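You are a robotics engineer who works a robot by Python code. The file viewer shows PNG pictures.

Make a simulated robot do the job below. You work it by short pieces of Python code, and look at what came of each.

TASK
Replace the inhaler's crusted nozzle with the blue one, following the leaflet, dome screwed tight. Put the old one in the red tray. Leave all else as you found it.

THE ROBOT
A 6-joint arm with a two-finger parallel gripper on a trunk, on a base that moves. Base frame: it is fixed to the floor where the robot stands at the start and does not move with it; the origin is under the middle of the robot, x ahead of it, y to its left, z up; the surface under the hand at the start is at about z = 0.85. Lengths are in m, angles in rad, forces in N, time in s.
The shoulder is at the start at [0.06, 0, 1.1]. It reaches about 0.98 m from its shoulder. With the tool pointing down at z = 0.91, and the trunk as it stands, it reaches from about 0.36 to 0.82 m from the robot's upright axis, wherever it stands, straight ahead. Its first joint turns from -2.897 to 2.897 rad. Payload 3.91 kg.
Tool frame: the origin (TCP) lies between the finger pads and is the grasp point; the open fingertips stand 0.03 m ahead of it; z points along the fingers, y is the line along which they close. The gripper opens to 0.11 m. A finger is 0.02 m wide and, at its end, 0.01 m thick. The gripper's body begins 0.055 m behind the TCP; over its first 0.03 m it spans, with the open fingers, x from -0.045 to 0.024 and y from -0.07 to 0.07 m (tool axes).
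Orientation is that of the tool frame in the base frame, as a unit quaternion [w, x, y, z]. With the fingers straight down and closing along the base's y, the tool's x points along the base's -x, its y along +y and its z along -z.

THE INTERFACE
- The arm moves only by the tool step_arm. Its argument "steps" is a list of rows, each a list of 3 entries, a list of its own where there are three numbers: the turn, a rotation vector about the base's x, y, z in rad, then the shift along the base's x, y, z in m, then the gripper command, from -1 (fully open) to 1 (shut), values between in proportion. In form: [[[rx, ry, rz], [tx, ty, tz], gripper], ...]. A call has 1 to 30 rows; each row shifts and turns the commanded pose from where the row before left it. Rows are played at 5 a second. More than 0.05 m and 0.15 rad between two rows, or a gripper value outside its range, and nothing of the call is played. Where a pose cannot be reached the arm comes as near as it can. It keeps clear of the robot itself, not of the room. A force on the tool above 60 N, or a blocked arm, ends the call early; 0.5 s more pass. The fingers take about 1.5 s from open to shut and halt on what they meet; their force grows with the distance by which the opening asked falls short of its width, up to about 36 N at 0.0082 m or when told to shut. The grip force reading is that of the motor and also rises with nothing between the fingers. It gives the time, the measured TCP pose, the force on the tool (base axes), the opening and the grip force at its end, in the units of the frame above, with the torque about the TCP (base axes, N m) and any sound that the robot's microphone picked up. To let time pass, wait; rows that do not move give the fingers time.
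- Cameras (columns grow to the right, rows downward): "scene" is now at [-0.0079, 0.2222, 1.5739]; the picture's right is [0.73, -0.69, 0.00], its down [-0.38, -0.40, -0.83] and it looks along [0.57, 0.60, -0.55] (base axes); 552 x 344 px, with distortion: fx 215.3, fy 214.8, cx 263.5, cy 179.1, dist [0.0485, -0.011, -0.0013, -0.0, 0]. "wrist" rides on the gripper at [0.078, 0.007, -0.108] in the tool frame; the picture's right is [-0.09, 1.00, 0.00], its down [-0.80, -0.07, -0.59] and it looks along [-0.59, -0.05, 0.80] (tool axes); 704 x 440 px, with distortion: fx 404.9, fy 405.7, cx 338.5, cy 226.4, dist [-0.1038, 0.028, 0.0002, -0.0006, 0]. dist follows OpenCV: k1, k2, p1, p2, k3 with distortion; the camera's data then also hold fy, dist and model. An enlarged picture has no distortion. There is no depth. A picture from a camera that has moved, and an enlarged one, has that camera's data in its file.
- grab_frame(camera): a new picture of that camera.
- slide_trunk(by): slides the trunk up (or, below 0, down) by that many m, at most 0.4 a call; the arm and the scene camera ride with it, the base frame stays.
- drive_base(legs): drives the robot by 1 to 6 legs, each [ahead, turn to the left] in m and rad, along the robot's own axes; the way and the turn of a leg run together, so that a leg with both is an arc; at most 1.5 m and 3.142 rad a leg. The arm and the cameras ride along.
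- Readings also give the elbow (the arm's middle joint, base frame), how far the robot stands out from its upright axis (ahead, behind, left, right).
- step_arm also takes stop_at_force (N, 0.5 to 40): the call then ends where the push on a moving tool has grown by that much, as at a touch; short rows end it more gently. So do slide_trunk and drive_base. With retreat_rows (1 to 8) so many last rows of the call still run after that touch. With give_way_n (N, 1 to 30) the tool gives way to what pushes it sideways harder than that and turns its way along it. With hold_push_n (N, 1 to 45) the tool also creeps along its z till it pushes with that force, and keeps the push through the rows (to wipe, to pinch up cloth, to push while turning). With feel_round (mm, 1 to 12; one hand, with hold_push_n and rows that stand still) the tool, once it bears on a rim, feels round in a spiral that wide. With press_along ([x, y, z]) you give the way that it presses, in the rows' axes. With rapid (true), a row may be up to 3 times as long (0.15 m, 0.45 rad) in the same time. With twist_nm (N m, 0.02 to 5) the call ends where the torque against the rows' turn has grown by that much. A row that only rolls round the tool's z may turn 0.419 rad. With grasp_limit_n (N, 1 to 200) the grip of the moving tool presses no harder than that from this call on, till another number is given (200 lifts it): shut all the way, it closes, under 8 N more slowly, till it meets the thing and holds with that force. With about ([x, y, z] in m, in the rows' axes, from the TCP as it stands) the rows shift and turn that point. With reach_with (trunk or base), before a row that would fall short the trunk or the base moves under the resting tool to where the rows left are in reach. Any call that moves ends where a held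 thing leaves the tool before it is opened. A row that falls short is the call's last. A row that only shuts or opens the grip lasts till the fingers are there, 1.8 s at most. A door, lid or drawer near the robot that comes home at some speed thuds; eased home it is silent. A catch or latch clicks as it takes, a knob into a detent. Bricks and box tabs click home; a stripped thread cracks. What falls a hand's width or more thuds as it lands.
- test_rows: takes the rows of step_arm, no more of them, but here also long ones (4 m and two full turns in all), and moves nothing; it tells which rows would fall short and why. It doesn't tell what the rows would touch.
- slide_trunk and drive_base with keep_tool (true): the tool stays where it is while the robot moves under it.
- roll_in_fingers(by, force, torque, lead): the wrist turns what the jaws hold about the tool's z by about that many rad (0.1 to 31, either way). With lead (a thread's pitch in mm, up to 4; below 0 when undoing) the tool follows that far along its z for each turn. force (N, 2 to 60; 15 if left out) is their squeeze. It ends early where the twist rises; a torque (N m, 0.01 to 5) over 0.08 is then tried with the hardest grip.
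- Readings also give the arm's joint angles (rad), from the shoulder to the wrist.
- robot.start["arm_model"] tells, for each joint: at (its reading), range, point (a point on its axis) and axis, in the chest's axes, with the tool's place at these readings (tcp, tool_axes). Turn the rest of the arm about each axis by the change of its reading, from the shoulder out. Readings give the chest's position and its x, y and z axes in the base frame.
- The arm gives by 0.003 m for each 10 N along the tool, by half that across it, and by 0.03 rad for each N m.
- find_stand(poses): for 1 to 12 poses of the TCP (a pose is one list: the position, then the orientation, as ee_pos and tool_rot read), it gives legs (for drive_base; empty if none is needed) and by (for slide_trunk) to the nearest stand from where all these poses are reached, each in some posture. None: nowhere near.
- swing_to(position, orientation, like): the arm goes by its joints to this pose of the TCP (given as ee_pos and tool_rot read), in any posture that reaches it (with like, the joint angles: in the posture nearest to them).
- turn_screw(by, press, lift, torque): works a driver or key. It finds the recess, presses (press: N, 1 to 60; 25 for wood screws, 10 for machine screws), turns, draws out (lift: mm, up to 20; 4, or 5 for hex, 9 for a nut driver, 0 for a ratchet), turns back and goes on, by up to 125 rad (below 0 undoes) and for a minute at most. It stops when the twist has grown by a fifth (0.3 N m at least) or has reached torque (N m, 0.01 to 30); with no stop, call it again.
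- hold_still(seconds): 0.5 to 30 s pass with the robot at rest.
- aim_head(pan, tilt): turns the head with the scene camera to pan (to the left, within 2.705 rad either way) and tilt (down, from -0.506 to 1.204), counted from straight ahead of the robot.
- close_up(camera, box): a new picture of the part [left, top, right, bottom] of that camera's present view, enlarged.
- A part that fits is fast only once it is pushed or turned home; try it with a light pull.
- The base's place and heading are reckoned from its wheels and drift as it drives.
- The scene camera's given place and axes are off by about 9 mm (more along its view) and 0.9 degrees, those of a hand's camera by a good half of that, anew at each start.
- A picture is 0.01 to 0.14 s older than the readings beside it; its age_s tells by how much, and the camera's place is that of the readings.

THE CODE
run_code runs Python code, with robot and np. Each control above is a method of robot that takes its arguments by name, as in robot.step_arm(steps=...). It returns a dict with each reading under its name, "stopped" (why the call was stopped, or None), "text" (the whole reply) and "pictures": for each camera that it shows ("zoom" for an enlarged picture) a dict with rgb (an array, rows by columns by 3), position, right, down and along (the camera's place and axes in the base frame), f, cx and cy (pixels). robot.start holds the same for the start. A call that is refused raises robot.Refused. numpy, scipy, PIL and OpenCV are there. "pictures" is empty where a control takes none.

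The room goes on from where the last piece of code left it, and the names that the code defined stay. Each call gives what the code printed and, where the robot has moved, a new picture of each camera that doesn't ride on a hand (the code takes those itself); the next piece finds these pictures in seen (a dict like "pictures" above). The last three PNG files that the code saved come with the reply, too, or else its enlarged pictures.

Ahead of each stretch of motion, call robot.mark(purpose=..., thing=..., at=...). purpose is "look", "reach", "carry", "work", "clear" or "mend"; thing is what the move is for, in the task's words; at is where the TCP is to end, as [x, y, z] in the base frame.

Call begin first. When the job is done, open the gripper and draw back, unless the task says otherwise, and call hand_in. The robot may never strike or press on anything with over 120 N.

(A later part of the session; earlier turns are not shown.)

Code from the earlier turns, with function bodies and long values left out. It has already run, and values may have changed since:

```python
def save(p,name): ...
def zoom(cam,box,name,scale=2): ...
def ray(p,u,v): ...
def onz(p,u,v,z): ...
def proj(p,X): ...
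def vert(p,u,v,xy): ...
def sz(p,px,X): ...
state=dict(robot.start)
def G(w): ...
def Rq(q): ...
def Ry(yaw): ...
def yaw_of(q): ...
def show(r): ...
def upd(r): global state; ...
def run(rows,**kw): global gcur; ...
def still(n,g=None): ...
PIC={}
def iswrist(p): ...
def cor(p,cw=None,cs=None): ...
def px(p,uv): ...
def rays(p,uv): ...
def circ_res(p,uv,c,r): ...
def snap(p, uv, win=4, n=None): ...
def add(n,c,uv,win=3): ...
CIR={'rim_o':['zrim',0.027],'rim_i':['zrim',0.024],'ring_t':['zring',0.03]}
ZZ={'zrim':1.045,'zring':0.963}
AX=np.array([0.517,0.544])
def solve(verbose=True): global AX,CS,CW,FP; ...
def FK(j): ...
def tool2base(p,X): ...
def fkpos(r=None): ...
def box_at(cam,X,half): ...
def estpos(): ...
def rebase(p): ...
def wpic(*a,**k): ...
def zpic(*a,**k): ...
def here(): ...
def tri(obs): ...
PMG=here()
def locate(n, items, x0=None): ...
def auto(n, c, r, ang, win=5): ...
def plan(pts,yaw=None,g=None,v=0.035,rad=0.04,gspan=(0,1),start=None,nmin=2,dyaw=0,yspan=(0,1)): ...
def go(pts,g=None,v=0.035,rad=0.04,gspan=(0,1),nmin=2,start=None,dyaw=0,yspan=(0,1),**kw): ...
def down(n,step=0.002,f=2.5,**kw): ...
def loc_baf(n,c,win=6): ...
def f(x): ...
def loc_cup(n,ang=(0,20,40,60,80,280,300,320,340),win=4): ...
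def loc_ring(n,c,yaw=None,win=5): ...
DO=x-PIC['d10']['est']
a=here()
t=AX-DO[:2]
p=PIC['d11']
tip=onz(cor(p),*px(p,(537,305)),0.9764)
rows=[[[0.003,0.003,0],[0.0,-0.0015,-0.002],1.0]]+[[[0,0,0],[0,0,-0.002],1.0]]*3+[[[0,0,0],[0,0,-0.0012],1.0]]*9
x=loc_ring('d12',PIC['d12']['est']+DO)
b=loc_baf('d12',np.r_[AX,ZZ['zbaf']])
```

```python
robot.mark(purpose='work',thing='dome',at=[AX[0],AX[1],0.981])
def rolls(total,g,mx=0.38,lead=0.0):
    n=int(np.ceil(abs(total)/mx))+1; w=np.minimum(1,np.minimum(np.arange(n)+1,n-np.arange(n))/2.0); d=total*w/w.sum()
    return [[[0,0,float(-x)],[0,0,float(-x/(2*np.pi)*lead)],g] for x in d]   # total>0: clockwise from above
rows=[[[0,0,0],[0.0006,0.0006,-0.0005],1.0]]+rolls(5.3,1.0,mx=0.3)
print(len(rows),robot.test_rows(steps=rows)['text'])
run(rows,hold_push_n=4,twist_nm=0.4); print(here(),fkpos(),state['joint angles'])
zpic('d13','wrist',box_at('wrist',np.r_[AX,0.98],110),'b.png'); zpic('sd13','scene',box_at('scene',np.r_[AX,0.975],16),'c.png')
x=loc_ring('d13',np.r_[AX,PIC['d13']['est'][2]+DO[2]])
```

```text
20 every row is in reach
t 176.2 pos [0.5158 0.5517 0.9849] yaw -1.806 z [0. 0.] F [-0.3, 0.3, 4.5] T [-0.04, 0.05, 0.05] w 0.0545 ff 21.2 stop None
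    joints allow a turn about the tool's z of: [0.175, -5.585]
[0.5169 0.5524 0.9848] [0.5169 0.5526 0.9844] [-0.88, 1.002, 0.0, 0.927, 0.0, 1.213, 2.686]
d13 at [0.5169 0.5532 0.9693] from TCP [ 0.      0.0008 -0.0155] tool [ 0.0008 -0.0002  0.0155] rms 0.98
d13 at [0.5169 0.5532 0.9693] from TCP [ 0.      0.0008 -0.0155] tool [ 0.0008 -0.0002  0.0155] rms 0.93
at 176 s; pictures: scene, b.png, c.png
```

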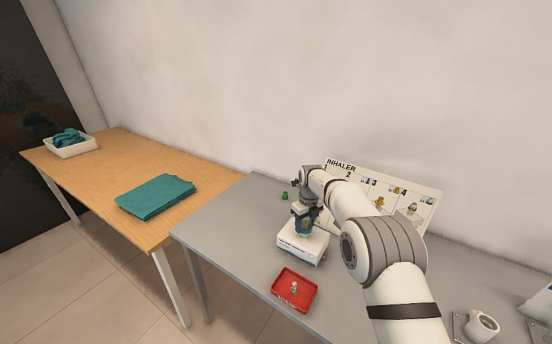

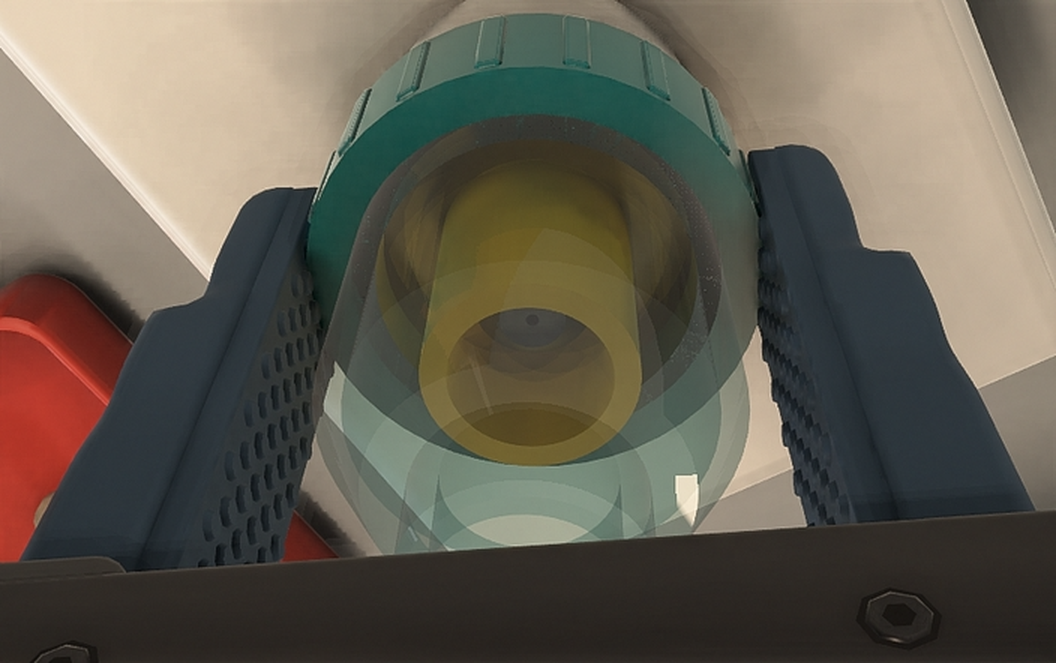

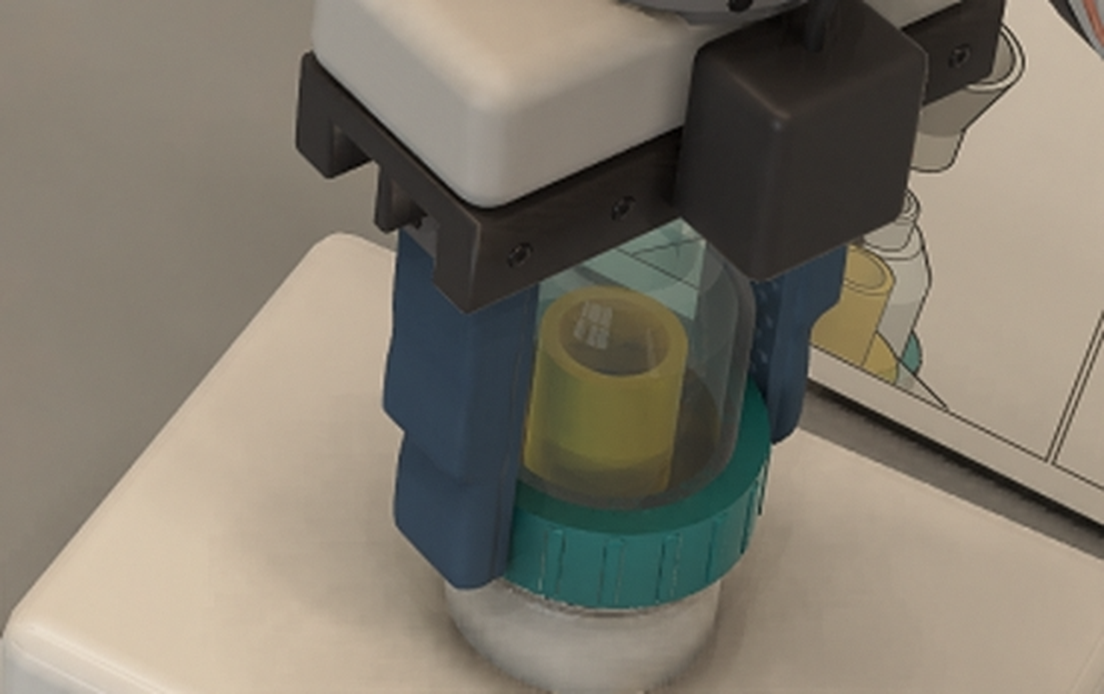

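```python
def regrip(back,dz=0.0):
    go_=G(0.068)
    rows=still(1,go_)+rolls(-back,go_,mx=0.41)+still(1,1.0)
    if dz: rows.insert(1,[[0,0,0],[0,0,dz],go_])
    run(rows,grasp_limit_n=25); print('   ',here(),state['joint angles'][-1])
regrip(5.3)
run(rolls(5.3,1.0,mx=0.35),hold_push_n=3,twist_nm=0.3); print(here(),fkpos(),state['joint angles'])
zpic('d14','wrist',box_at('wrist',np.r_[AX,0.98],110),'b.png'); zpic('sd14','scene',box_at('scene',np.r_[AX,0.975],16),'c.png')
x=loc_ring('d14',np.r_[AX,0.9676])
```

```text
t 181.8 pos [0.5185 0.5531 0.9825] yaw -2.792 z [-0.0003  0.002 ] F [0.1, 4.5, 0.7] T [-0.05, 0.01, -0.06] w 0.0553 ff 21.5 stop None
    joints allow a turn about the tool's z of: [5.585, -0.349]
    [0.5175 0.5533 0.983 ] -2.613
t 185.6 pos [0.5183 0.5524 0.9801] yaw -1.805 z [0.0031 0.0025] F [-0.2, 4.8, 2.2] T [0.02, 0.0, 0.02] w 0.0553 ff 20.9 stop None
    joints allow a turn about the tool's z of: [0.175, -5.585]
[0.5174 0.5532 0.9808] [0.517  0.5527 0.9805] [-0.88, 1.004, 0.0, 0.934, 0.0, 1.201, 2.684]
d14 at [0.5171 0.5527 0.9678] from TCP [-0.0003 -0.0005 -0.0129] tool [-0.0006 -0.0002  0.0129] rms 3.20
d14 at [0.5171 0.5527 0.9678] from TCP [-0.0003 -0.0005 -0.013 ] tool [-0.0006 -0.0002  0.013 ] rms 1.09
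at 186 s; pictures: scene, b.png, c.png
```

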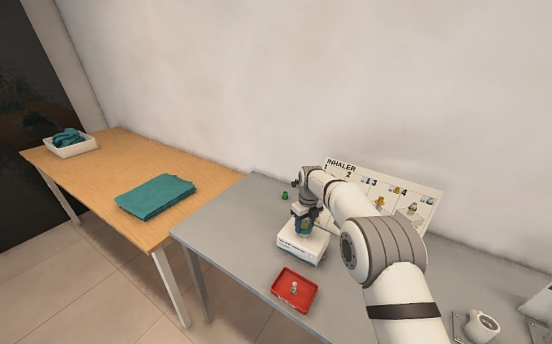

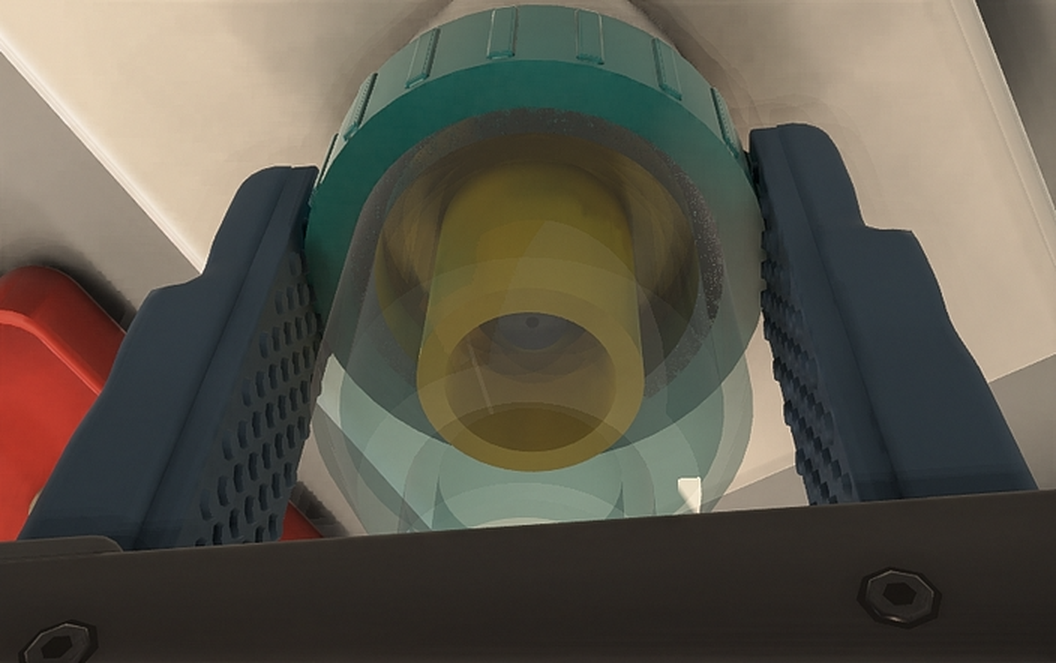

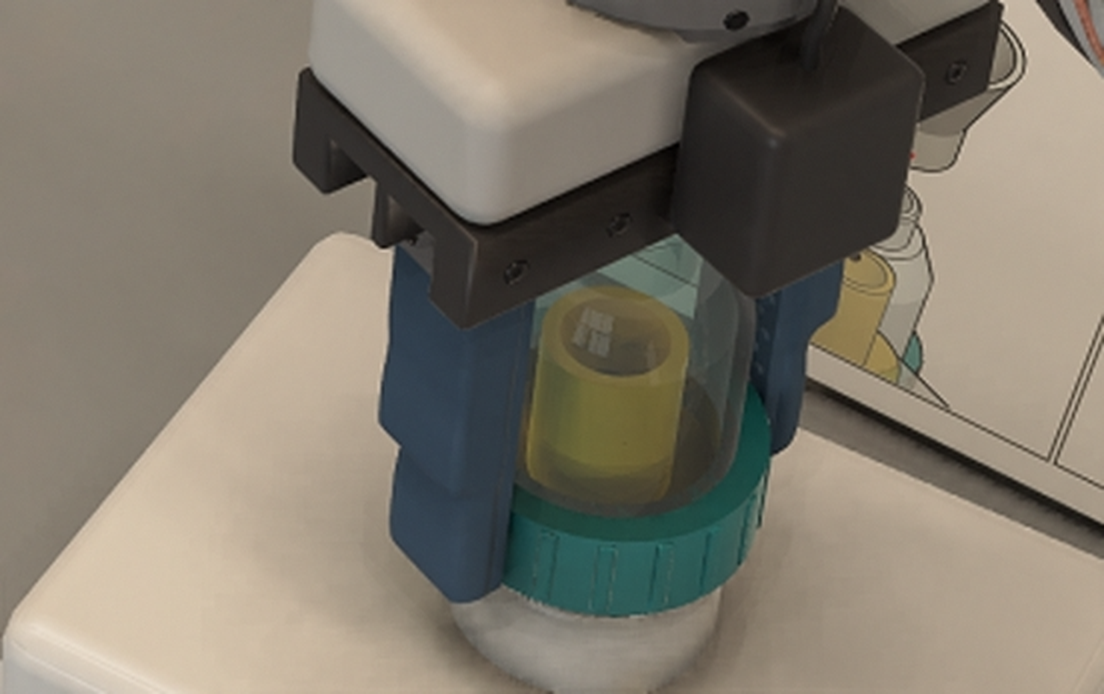

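```python
def regrip(back,sh=(0,0,0)):
    go_=G(0.068)
    rows=[[[0,0,0],list(sh),go_]]+rolls(-back,go_,mx=0.41)+still(1,1.0)
    run(rows,grasp_limit_n=25); print('   ',here(),state['joint angles'][-1])
regrip(5.3,(0,0.0004,0.002))
run(rolls(5.3,1.0,mx=0.28),hold_push_n=2,twist_nm=0.25); print(here(),fkpos(),state['joint angles'])
zpic('d15','wrist',box_at('wrist',np.r_[AX,0.98],110),'b.png'); zpic('sd15','scene',box_at('scene',np.r_[AX,0.975],16),'c.png')
x=loc_ring('d15',np.r_[AX,0.9661])
```

```text
t 190.5 pos [0.5182 0.5522 0.9801] yaw -2.786 z [ 0.0004 -0.002 ] F [-2.0, 1.6, -1.2] T [0.01, -0.01, -0.03] w 0.0557 ff 21.9 stop None
    joints allow a turn about the tool's z of: [5.585, -0.349]
    [0.5174 0.5528 0.9809] -2.616
t 194.9 pos [0.5168 0.5527 0.98  ] yaw -1.802 z [0.0019 0.0041] F [-2.9, 0.1, 2.9] T [0.03, -0.2, 0.0] w 0.0557 ff 21.4 stop None
    joints allow a turn about the tool's z of: [0.175, -5.585]
[0.5171 0.553  0.9798] [0.5169 0.5533 0.9794] [-0.88, 1.005, 0.0, 0.935, 0.002, 1.197, 2.683]
d15 at [0.5169 0.5528 0.967 ] from TCP [-0.0002 -0.0002 -0.0128] tool [-0.0003 -0.0002  0.0128] rms 2.17
d15 at [0.5169 0.5526 0.9667] from TCP [-0.0002 -0.0003 -0.013 ] tool [-0.0004 -0.0001  0.013 ] rms 0.95
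at 195 s; pictures: scene, b.png, c.png
```

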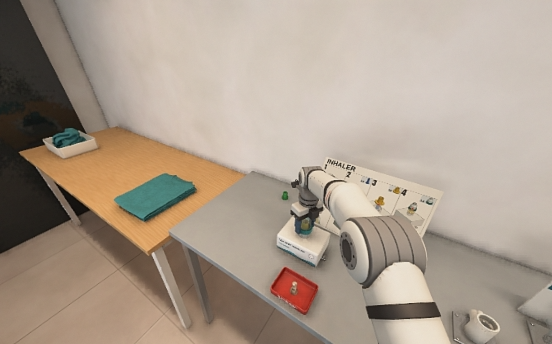

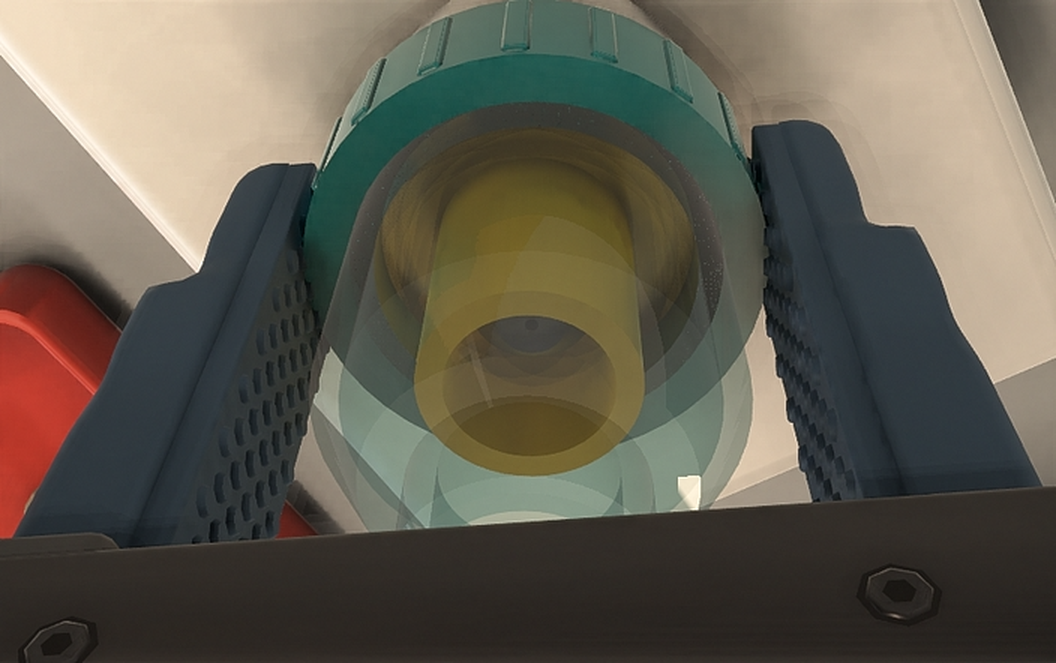

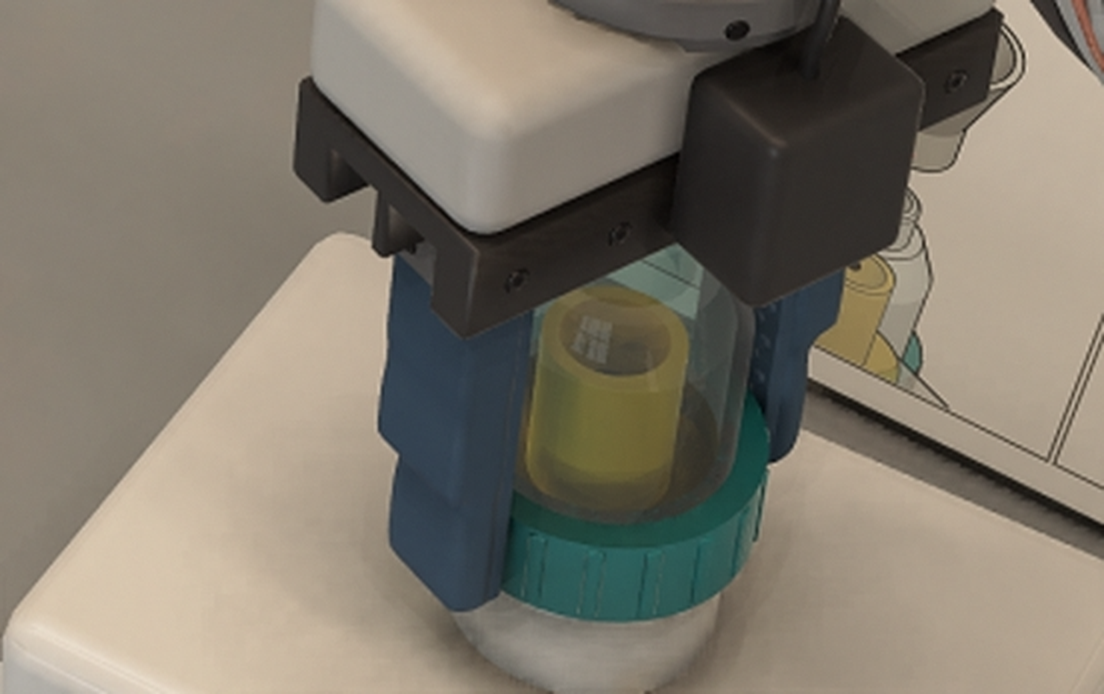

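```python
go_=G(0.068)
run([[[0,0,0],[-0.0003,0,0.002],go_]]+rolls(-4.2,go_,mx=0.41)+still(1,1.0),grasp_limit_n=200); y0=yaw_of(state['tool_rot']); print(here())
run([[[0,0,-0.13],[0,0,-0.00004],1.0]]*30,twist_nm=0.3); print(here(),'turned',(y0-yaw_of(state['tool_rot']))%(2*np.pi))
zpic('d16','wrist',box_at('wrist',np.r_[AX,0.98],110),'b.png'); zpic('sd16','scene',box_at('scene',np.r_[AX,0.975],16),'c.png')
x=loc_ring('d16',np.r_[AX,0.9655])
```

```text
t 199.0 pos [0.5169 0.5531 0.9804] yaw 2.397 z [ 0.0011 -0.0026] F [-2.3, -1.4, 1.8] T [0.1, -0.05, -0.05] w 0.0556 ff 35.3 stop None
    joints allow a turn about the tool's z of: [4.538, -1.396]
[0.5177 0.5529 0.9806]
t 204.7 pos [0.5189 0.5527 0.9795] yaw -0.815 z [ 0.0037 -0.0016] F [0.3, 1.0, 1.3] T [-0.52, 0.49, -0.38] w 0.0545 ff 32.9 stop stopped in row 26: the torque grew by the amount asked; the commanded pose is now the measured one
    joints allow a turn about the tool's z of: [1.222, -4.538] | stopped in row 26: the torque grew by the amount asked; the commanded pose is now the measured one
[0.5182 0.5525 0.9801] turned 3.211428203282508
d16 at [0.5172 0.5528 0.9655] from TCP [-0.001   0.0003 -0.0146] tool [ 0.001  -0.0005  0.0146] rms 1.40
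d16 at [0.5172 0.5528 0.9655] from TCP [-0.001   0.0003 -0.0146] tool [ 0.001  -0.0005  0.0146] rms 1.39
at 205 s; pictures: scene, b.png, c.png
```

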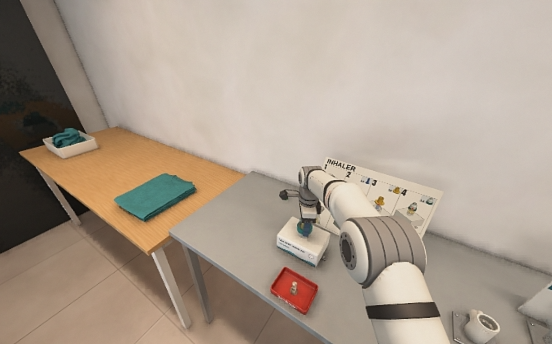

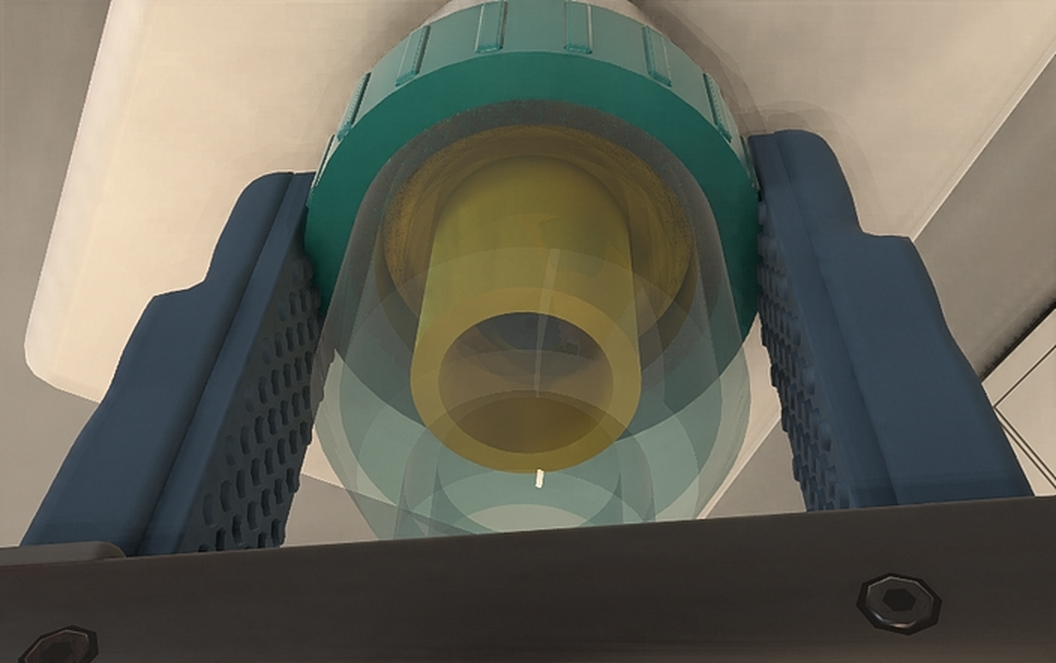

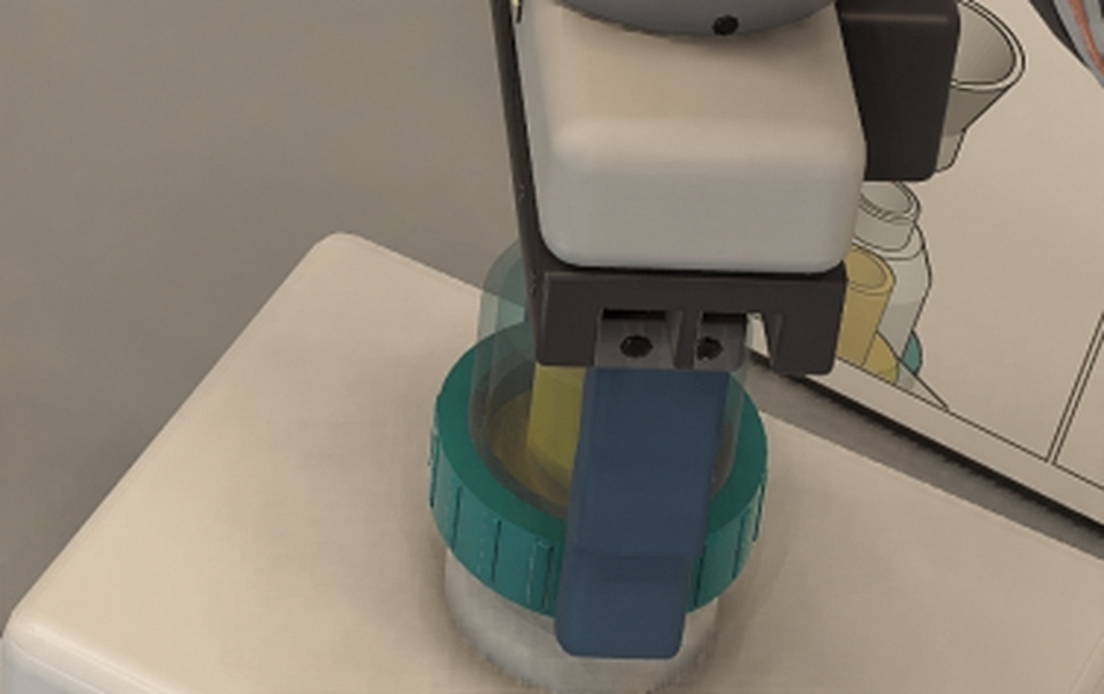

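```python
y1=yaw_of(state['tool_rot'])
run([[[0,0,-0.02],[0,0,0],1.0]]*4+still(2,1.0),twist_nm=1.1); print('turned',y1-yaw_of(state['tool_rot']))
zpic('d17','wrist',box_at('wrist',np.r_[AX,0.98],110),'b.png')
```

```text
t 206.4 pos [0.5189 0.5527 0.9794] yaw -0.869 z [ 0.0001 -0.0045] F [0.2, -0.3, 0.0] T [0.01, 0.0, 0.55] w 0.0545 ff 32.7 stop None
    mean force: [-0.36, -0.21, 0.73] | joints allow a turn about the tool's z of: [1.222, -4.712]
turned 0.054626579692308
at 206 s; pictures: scene, b.png
```

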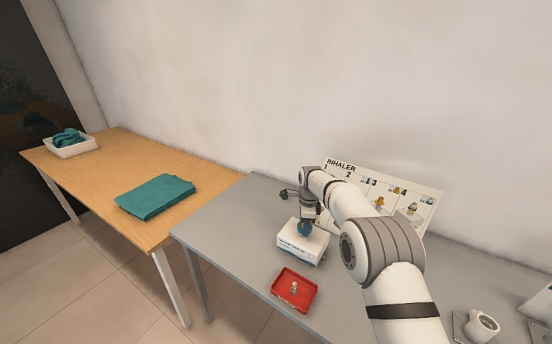

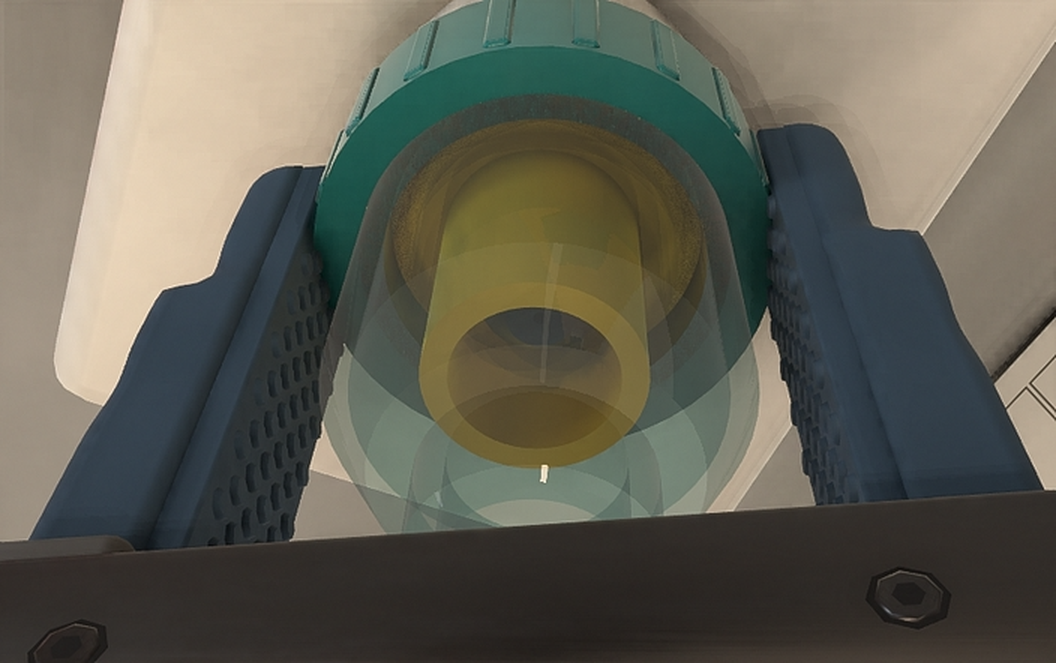

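```python
def ribang(n,pts,z=0.9645):
    p=cor(PIC[n]); c=loc_ring(n,np.r_[AX,0.9655]); A=[]
    for uv in pts:
        X=onz(p,*px(p,uv),c[2]-0.001); A.append(np.degrees(np.arctan2(X[1]-c[1],X[0]-c[0]))%360)
    print(n,np.array(A),np.diff(A)); return np.array(A)
a0=ribang('d3',[(421,101),(501,75),(589,79),(668,112)])
a1=ribang('d17',[(416,75),(497,43),(586,44),(667,74)])
print(a0.mean(),a1.mean(),(a1.mean()-a0.mean()))
```

```text
d3 at [0.5178 0.5534 0.9648] from TCP [-0.0001  0.0001 -0.0174] tool [0.0001 0.0001 0.0174] rms 2.31
d3 at [0.5178 0.5534 0.9648] from TCP [-0.0002  0.0001 -0.0174] tool [0.0001 0.0001 0.0174] rms 1.02
d3 [201.6682 182.1546 162.2968 142.4928] [-19.5136 -19.8578 -19.804 ]
d17 at [0.5175 0.5536 0.9654] from TCP [-0.0006  0.0006 -0.0146] tool [ 0.0009 -0.      0.0146] rms 1.72
d17 at [0.5177 0.5536 0.9652] from TCP [-0.0005  0.0006 -0.0148] tool [0.0008 0.0001 0.0148] rms 1.30
d17 [154.8709 134.8385 115.1587  95.6051] [-20.0325 -19.6798 -19.5535]
172.15313180685766 125.11830053248937 -47.03483127436829
at 206 s; pictures: none, as the robot has not moved
```

```python
y1=yaw_of(state['tool_rot'])
run([[[0,0,-0.012],[0,0,0],1.0]]*6+still(2,1.0),twist_nm=0.35); print('turned',y1-yaw_of(state['tool_rot']))
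zpic('d18','wrist',box_at('wrist',np.r_[AX,0.98],110),'b.png')
```

```text
t 209.0 pos [0.519  0.5526 0.9794] yaw -0.927 z [-0.0027 -0.0009] F [-0.3, 0.6, 0.4] T [-0.28, 0.58, 0.05] w 0.0546 ff 31.9 stop stopped in row 7: the torque grew by the amount asked; the commanded pose is now the measured one
    joints allow a turn about the tool's z of: [1.222, -4.712] | stopped in row 7: the torque grew by the amount asked; the commanded pose is now the measured one
turned 0.058155232395375345
at 209 s; pictures: scene, b.png
```

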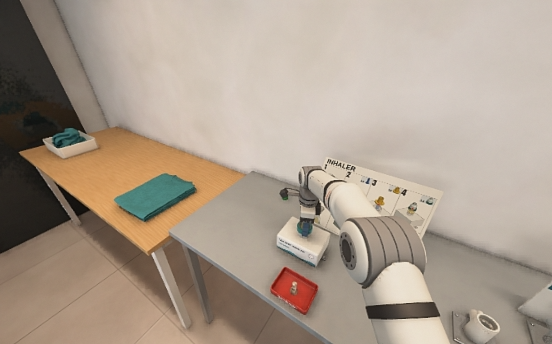

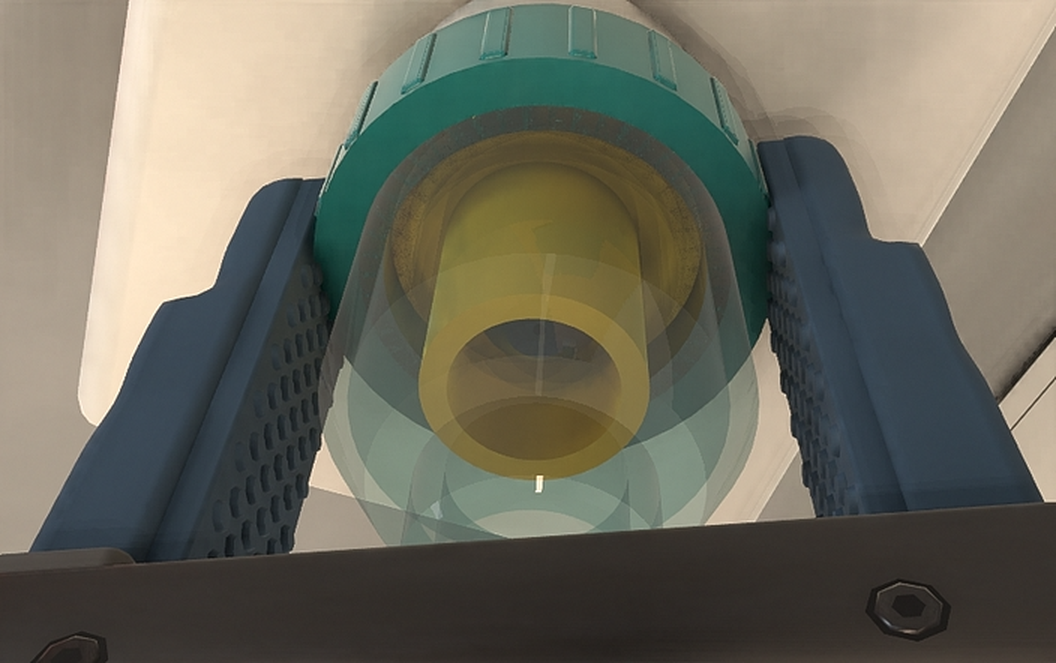

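```python
def ribs(n,pts,zt):
    p=cor(PIC[n]); import io,contextlib
    with contextlib.redirect_stdout(io.StringIO()): c=loc_ring(n,np.r_[AX,zt] if n not in('d9','d10') else np.array([0.525,0.345,zt]))
    A=[np.degrees(np.arctan2(*(onz(p,*px(p,uv),c[2]-0.001)-c)[[1,0]])) for uv in pts]
    z=np.mean(np.exp(1j*np.radians(np.array(A)*18))); return np.degrees(np.angle(z))/18%20
seq=[('d3',[(421,101),(501,75),(589,79),(668,112)],0.9655,0),('d5',[(402,128),(480,97),(566,97),(645,129)],0.9704,16.057),
('d12',[(408,106),(488,77),(577,76),(658,107)],0.9717,19.199),('d13',[(408,95),(488,64),(577,64),(659,95)],0.9693,19.199-5.3),
('d14',[(419,80),(501,55),(591,61),(670,94)],0.9678,19.199-10.6),('d15',[(430,69),(515,47),(605,58),(682,97)],0.9663,19.199-15.9),
('d18',[(413,87),(494,55),(583,55),(665,84)],0.9655,19.199-15.9-3.211-0.113)]
for n,pts,zt,rot in seq:
    ph=ribs(n,pts,zt); print(n,'phase %.1f'%ph,'minus fingers turn %.1f'%((ph-np.degrees(rot))%20))
```

```text
d3 phase 2.2 minus fingers turn 2.2
d5 phase 4.2 minus fingers turn 4.2
d12 phase 4.9 minus fingers turn 4.9
d13 phase 1.1 minus fingers turn 4.7
d14 phase 18.5 minus fingers turn 5.8
d15 phase 15.3 minus fingers turn 6.3
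d18 phase 11.8 minus fingers turn 13.3
at 209 s; pictures: none, as the robot has not moved
```

```python
a=here()
robot.mark(purpose='clear',thing='dome',at=[a[0],a[1],1.07])
run(still(1,G(0.072)))
zpic('d19','wrist',box_at('wrist',np.r_[AX,0.98],110),'a.png')
robot.mark(purpose='reach',thing='mouthpiece',at=PMG.tolist())
a=here()
go([[a[0],a[1],1.085],[0.585,0.385,1.07],[PMG[0],PMG[1],0.99],[PMG[0],PMG[1],0.912]],v=0.035,rad=0.04,dyaw=-yaw_of(state['tool_rot']),yspan=(0.2,0.75))
zpic('m7','wrist',box_at('wrist',np.r_[PMG[:2],0.88],110),'b.png'); zpic('sd20','scene',box_at('scene',np.r_[AX,0.97],17),'c.png')
def loc_rim(n,c,win=7):
    ang=[0,25,50,130,155,180,205,230,310,335]+([90,270] if state['gripper_width']>0.06 else [])
    u=auto(n,c,CIR['rim_o'][1],ang,win); x=locate(n,[(u,0,CIR['rim_o'][1])],np.array(c))
    u=auto(n,x,CIR['rim_o'][1],ang,2.5); u2=auto(n,x,CIR['rim_i'][1],[90,120,150,180,210,240,270],2.5); return locate(n,[(u,0,CIR['rim_o'][1]),(u2,0,CIR['rim_i'][1])],x)
x=loc_rim('m7',np.r_[PMG[:2]-[0.0005,0],0.89])
```

```text
t 209.7 pos [0.5183 0.5525 0.9802] yaw -0.925 z [-0.0027 -0.0009] F [-0.5, -0.2, 0.2] T [0.0, -0.03, -0.01] w 0.0714 ff 0.0 stop None
    mean force: [-0.5, -0.33, -0.19] | joints allow a turn about the tool's z of: [1.222, -4.712]
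t 213.3 pos [0.5985 0.3496 0.9115] yaw 0.004 z [ 0.002 -0.004] F [0.0, 0.5, -0.1] T [-0.01, 0.0, 0.04] w 0.0714 ff 0.2 stop None
    joints allow a turn about the tool's z of: [2.443, -3.491]
   est [0.5985 0.3497 0.912 ] fk [0.5983 0.3494 0.9119]
m7 at [0.5996 0.3487 0.8908] from TCP [ 0.0012 -0.0011 -0.0212] tool [-0.0011 -0.001   0.0212] rms 0.07
m7 at [0.5996 0.3487 0.8909] from TCP [ 0.0011 -0.0011 -0.0211] tool [-0.0011 -0.001   0.0211] rms 0.06
at 213 s; pictures: scene, a.png, b.png, c.png
```

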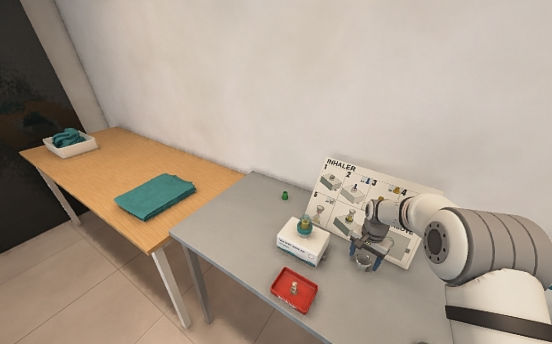

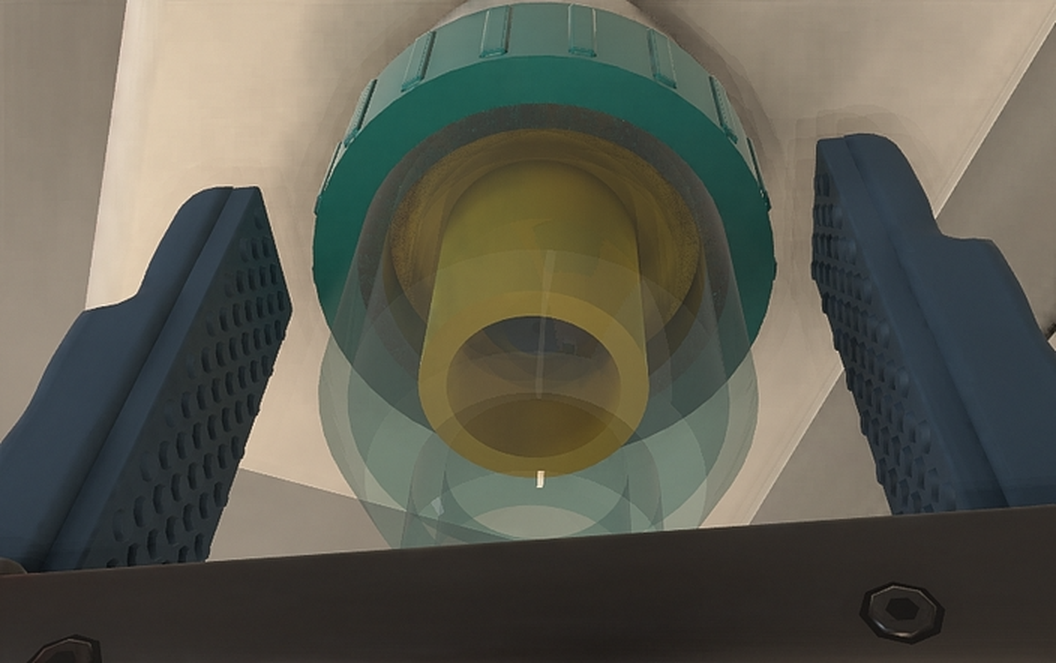

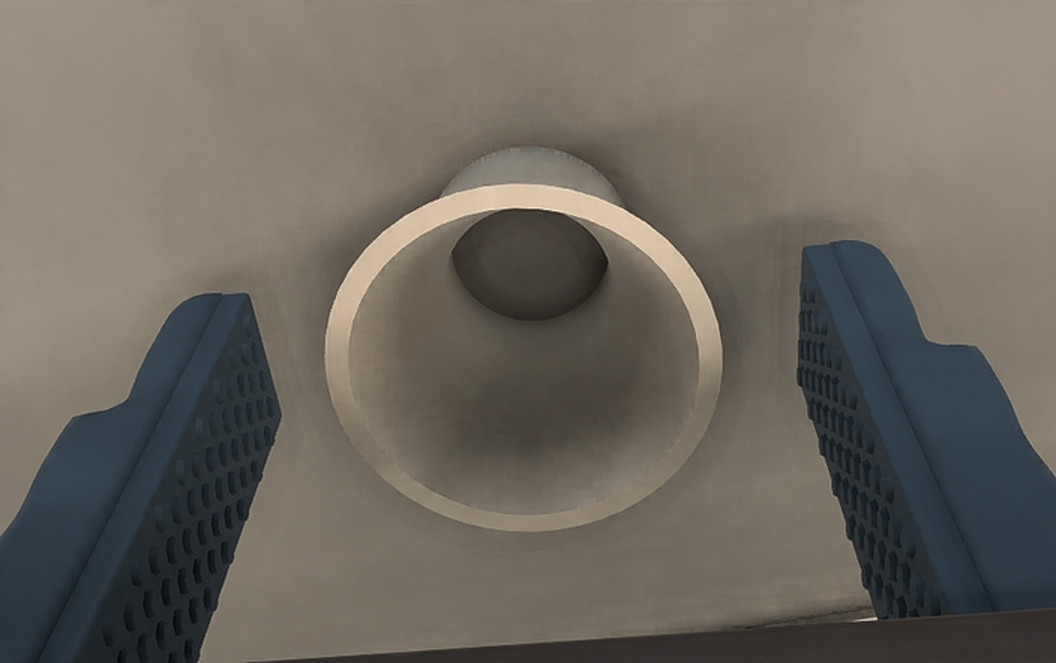

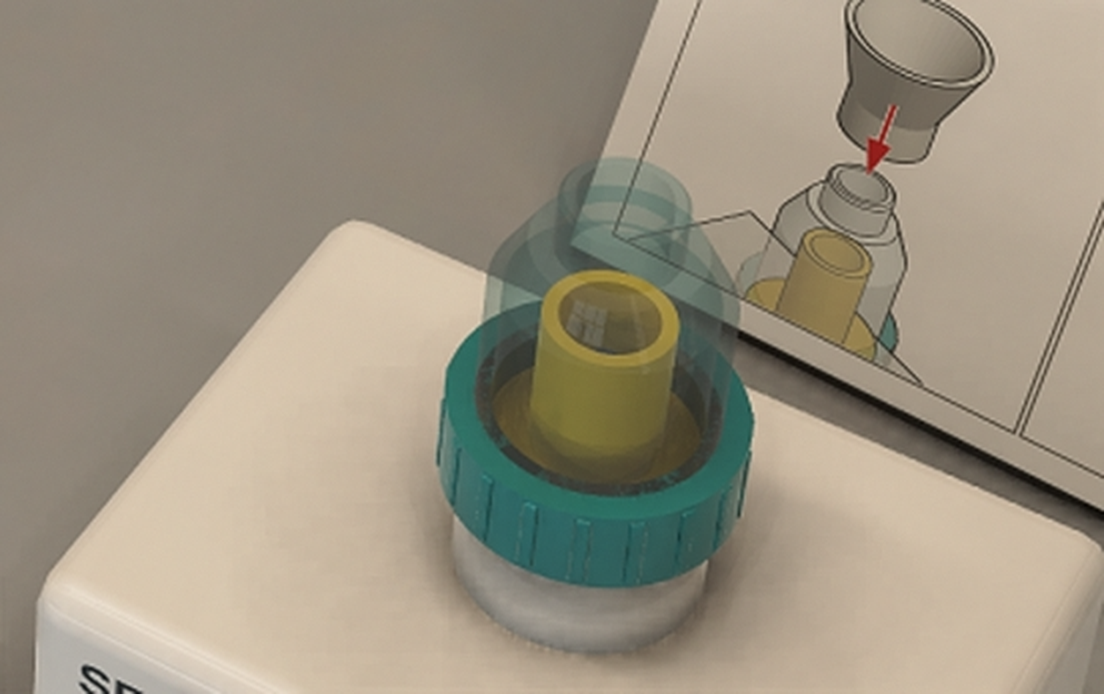

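```python
A_,B_=PIC['sd'],PIC['sd20']; print(A_['cx'],A_['cy'],B_['cx'],B_['cy'],A_['f'],B_['f'])
def edge_v(p,u0,u1,v0,v1,ch):
    im=p['rgb'].astype(float); s=ch(im)[v0:v1,u0:u1]; top=s[:2].mean(); bot=s[-2:].mean(); return v0+((s-bot)/(top-bot)).sum(0).mean()
teal=lambda im:(im[...,1]-im[...,0])/im.sum(2); lum=lambda im:im.sum(2)
for nm,args in dict(ringbot=(292,318,287,299,teal),ringtop=(255,268,145,160,teal),boxtop=(190,225,108,142,lum),boxcorner=(172,184,104,118,lum),dometop=(303,318,72,85,teal),leaf=(420,470,178,222,lum)).items():
    print(nm,round(edge_v(B_,*args)-edge_v(A_,*args),3))
q=cor(A_); print('px per mm',(proj(q,np.r_[AX,0.949])-proj(q,np.r_[AX,0.95]))[0])
```

```text
-115.6 -269.4 -115.6 -269.4 2172.9 2172.9
ringbot 0.111
ringtop 0.125
boxtop 0.016
boxcorner -0.018
dometop -0.121
leaf 2.324
px per mm [-0.2458  1.8553]
at 213 s; pictures: none, as the robot has not moved
```

```python
run([[[0.001,0.001,0],[0.0005,-0.0005,-0.006],G(0.066)],[[0,0,0],[0.0004,-0.0003,-0.004],G(0.06)],[[0,0,0],[0,0,0],1.0]]+still(2,1.0),grasp_limit_n=26)
a=here(); zpic('m8','wrist',box_at('wrist',np.r_[PMG[:2],0.88],110)); x=loc_rim('m8',x); MO=x-PIC['m8']['est']
assert abs(state['gripper_width']-0.0498)<0.002 and np.linalg.norm(MO[:2])<0.0025
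robot.mark(purpose='carry',thing='mouthpiece',at=[AX[0],AX[1],1.057])
t=AX-MO[:2]
go([[a[0],a[1],1.0],[0.575,0.41,1.10],[t[0],t[1],1.10],[t[0],t[1],1.076]],v=0.035,rad=0.04)
zpic('m9','wrist',box_at('wrist',np.r_[AX,1.03],110),'b.png'); zpic('sm9','scene',box_at('scene',np.r_[AX,1.02],18),'c.png')
x=loc_rim('m9',PIC['m9']['est']+MO); print(AX-x[:2]); r_=loc_ring('m9',np.r_[AX,0.9655],yaw=180)
```

```text
t 215.3 pos [0.6005 0.3498 0.9021] yaw 0.002 z [-0.004 -0.004] F [0.3, 0.2, 0.4] T [0.03, -0.01, 0.0] w 0.0494 ff 21.7 stop None
    mean force: [-0.23, 0.19, -0.34] | joints allow a turn about the tool's z of: [2.443, -3.491]
m8 at [0.6001 0.3498 0.8916] from TCP [-0.0002 -0.0002 -0.0107] tool [ 0.0002 -0.0002  0.0107] rms 0.24
m8 at [0.6002 0.3498 0.8915] from TCP [-0.0002 -0.0002 -0.0108] tool [ 0.0001 -0.0001  0.0108] rms 0.23
t 218.4 pos [0.5171 0.5538 1.0744] yaw 0.002 z [-0.004 -0.004] F [-0.2, 1.0, 0.2] T [0.0, -0.02, 0.0] w 0.0494 ff 21.4 stop None
    joints allow a turn about the tool's z of: [2.094, -3.84]
   est [0.5172 0.5532 1.075 ] fk [0.517  0.5528 1.075 ]
m9 at [0.517  0.5532 1.0644] from TCP [-0.0001  0.     -0.0106] tool [0.0001 0.0001 0.0106] rms 2.40
m9 at [0.5171 0.5533 1.0644] from TCP [-0.0001  0.0001 -0.0106] tool [0.     0.0001 0.0106] rms 0.67
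[-0.0002 -0.0001]
m9 at [0.5168 0.553  0.9664] from TCP [-0.0004 -0.0001 -0.1085] tool [-0.0001  0.0003  0.1085] rms 1.80
m9 at [0.517  0.5528 0.9657] from TCP [-0.0002 -0.0003 -0.1093] tool [-0.0002  0.0001  0.1093] rms 1.33
at 218 s; pictures: scene, b.png, c.png
```

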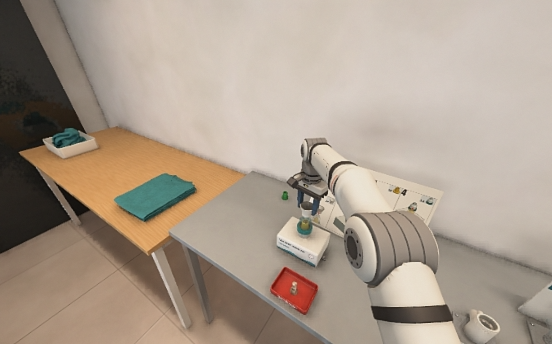

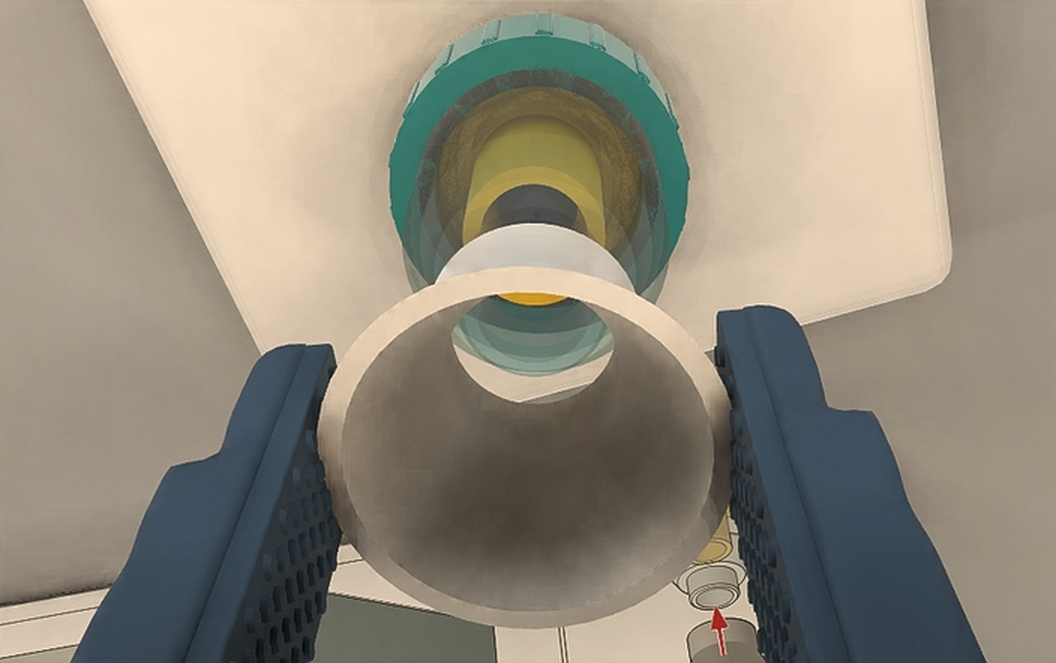

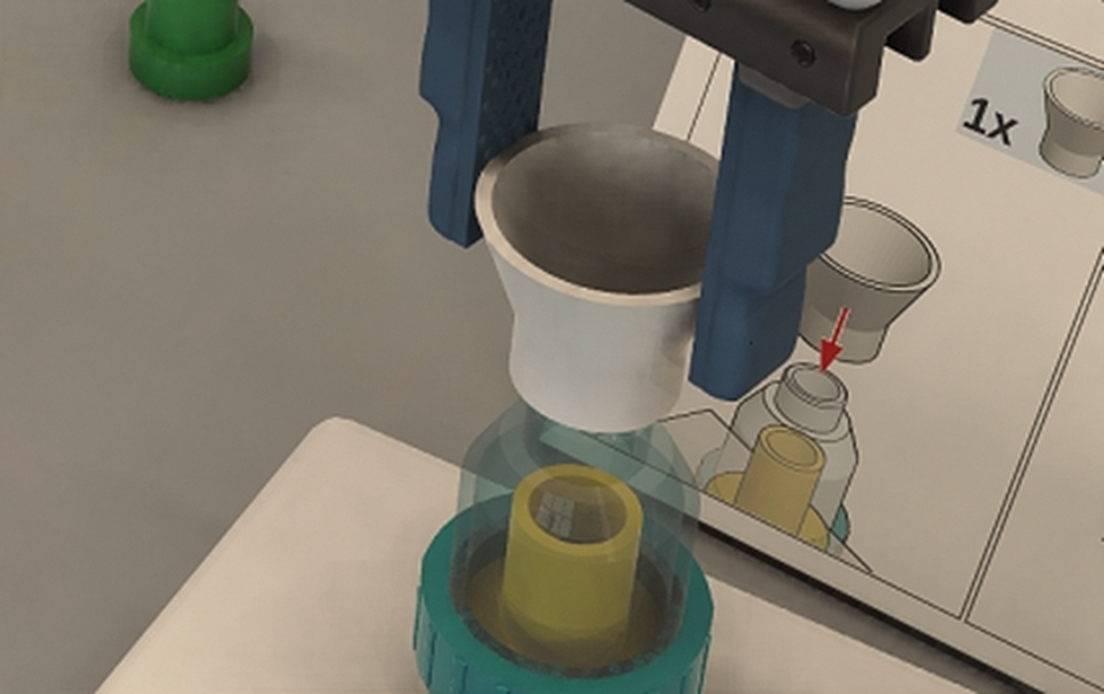

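```python
robot.mark(purpose='work',thing='mouthpiece',at=[AX[0],AX[1],1.057])
rows=[[[0,0,0],[-0.0001,-0.0002,-0.003],1.0]]+[[[0,0,0],[0,0,-0.0025],1.0]]*4+[[[0,0,0],[0,0,-0.0015],1.0]]*8+still(2,1.0)
run(rows,stop_at_force=16); print(here(),fkpos())
zpic('m10','wrist',box_at('wrist',np.r_[AX,1.02],100),'b.png'); zpic('sm10','scene',box_at('scene',np.r_[AX,1.02],18),'c.png')
x=loc_rim('m10',PIC['m10']['est']+MO)
```

```text
t 221.5 pos [0.5181 0.554  1.0572] yaw -0.002 z [0. 0.] F [-0.3, 1.7, 12.3] T [0.02, 0.06, -0.06] w 0.0494 ff 21.3 stop None
    mean force: [-0.71, 2.11, 12.86] | joints allow a turn about the tool's z of: [2.094, -3.84] | heard: snap
[0.5174 0.5535 1.0568] [0.5172 0.5537 1.0558]
m10 at [0.5172 0.5536 1.047 ] from TCP [-0.0003  0.     -0.0098] tool [0.0003 0.     0.0098] rms 1.86
m10 at [0.5175 0.5538 1.0465] from TCP [ 0.      0.0003 -0.0103] tool [-0.      0.0003  0.0103] rms 1.10
at 222 s; pictures: scene, b.png, c.png
```

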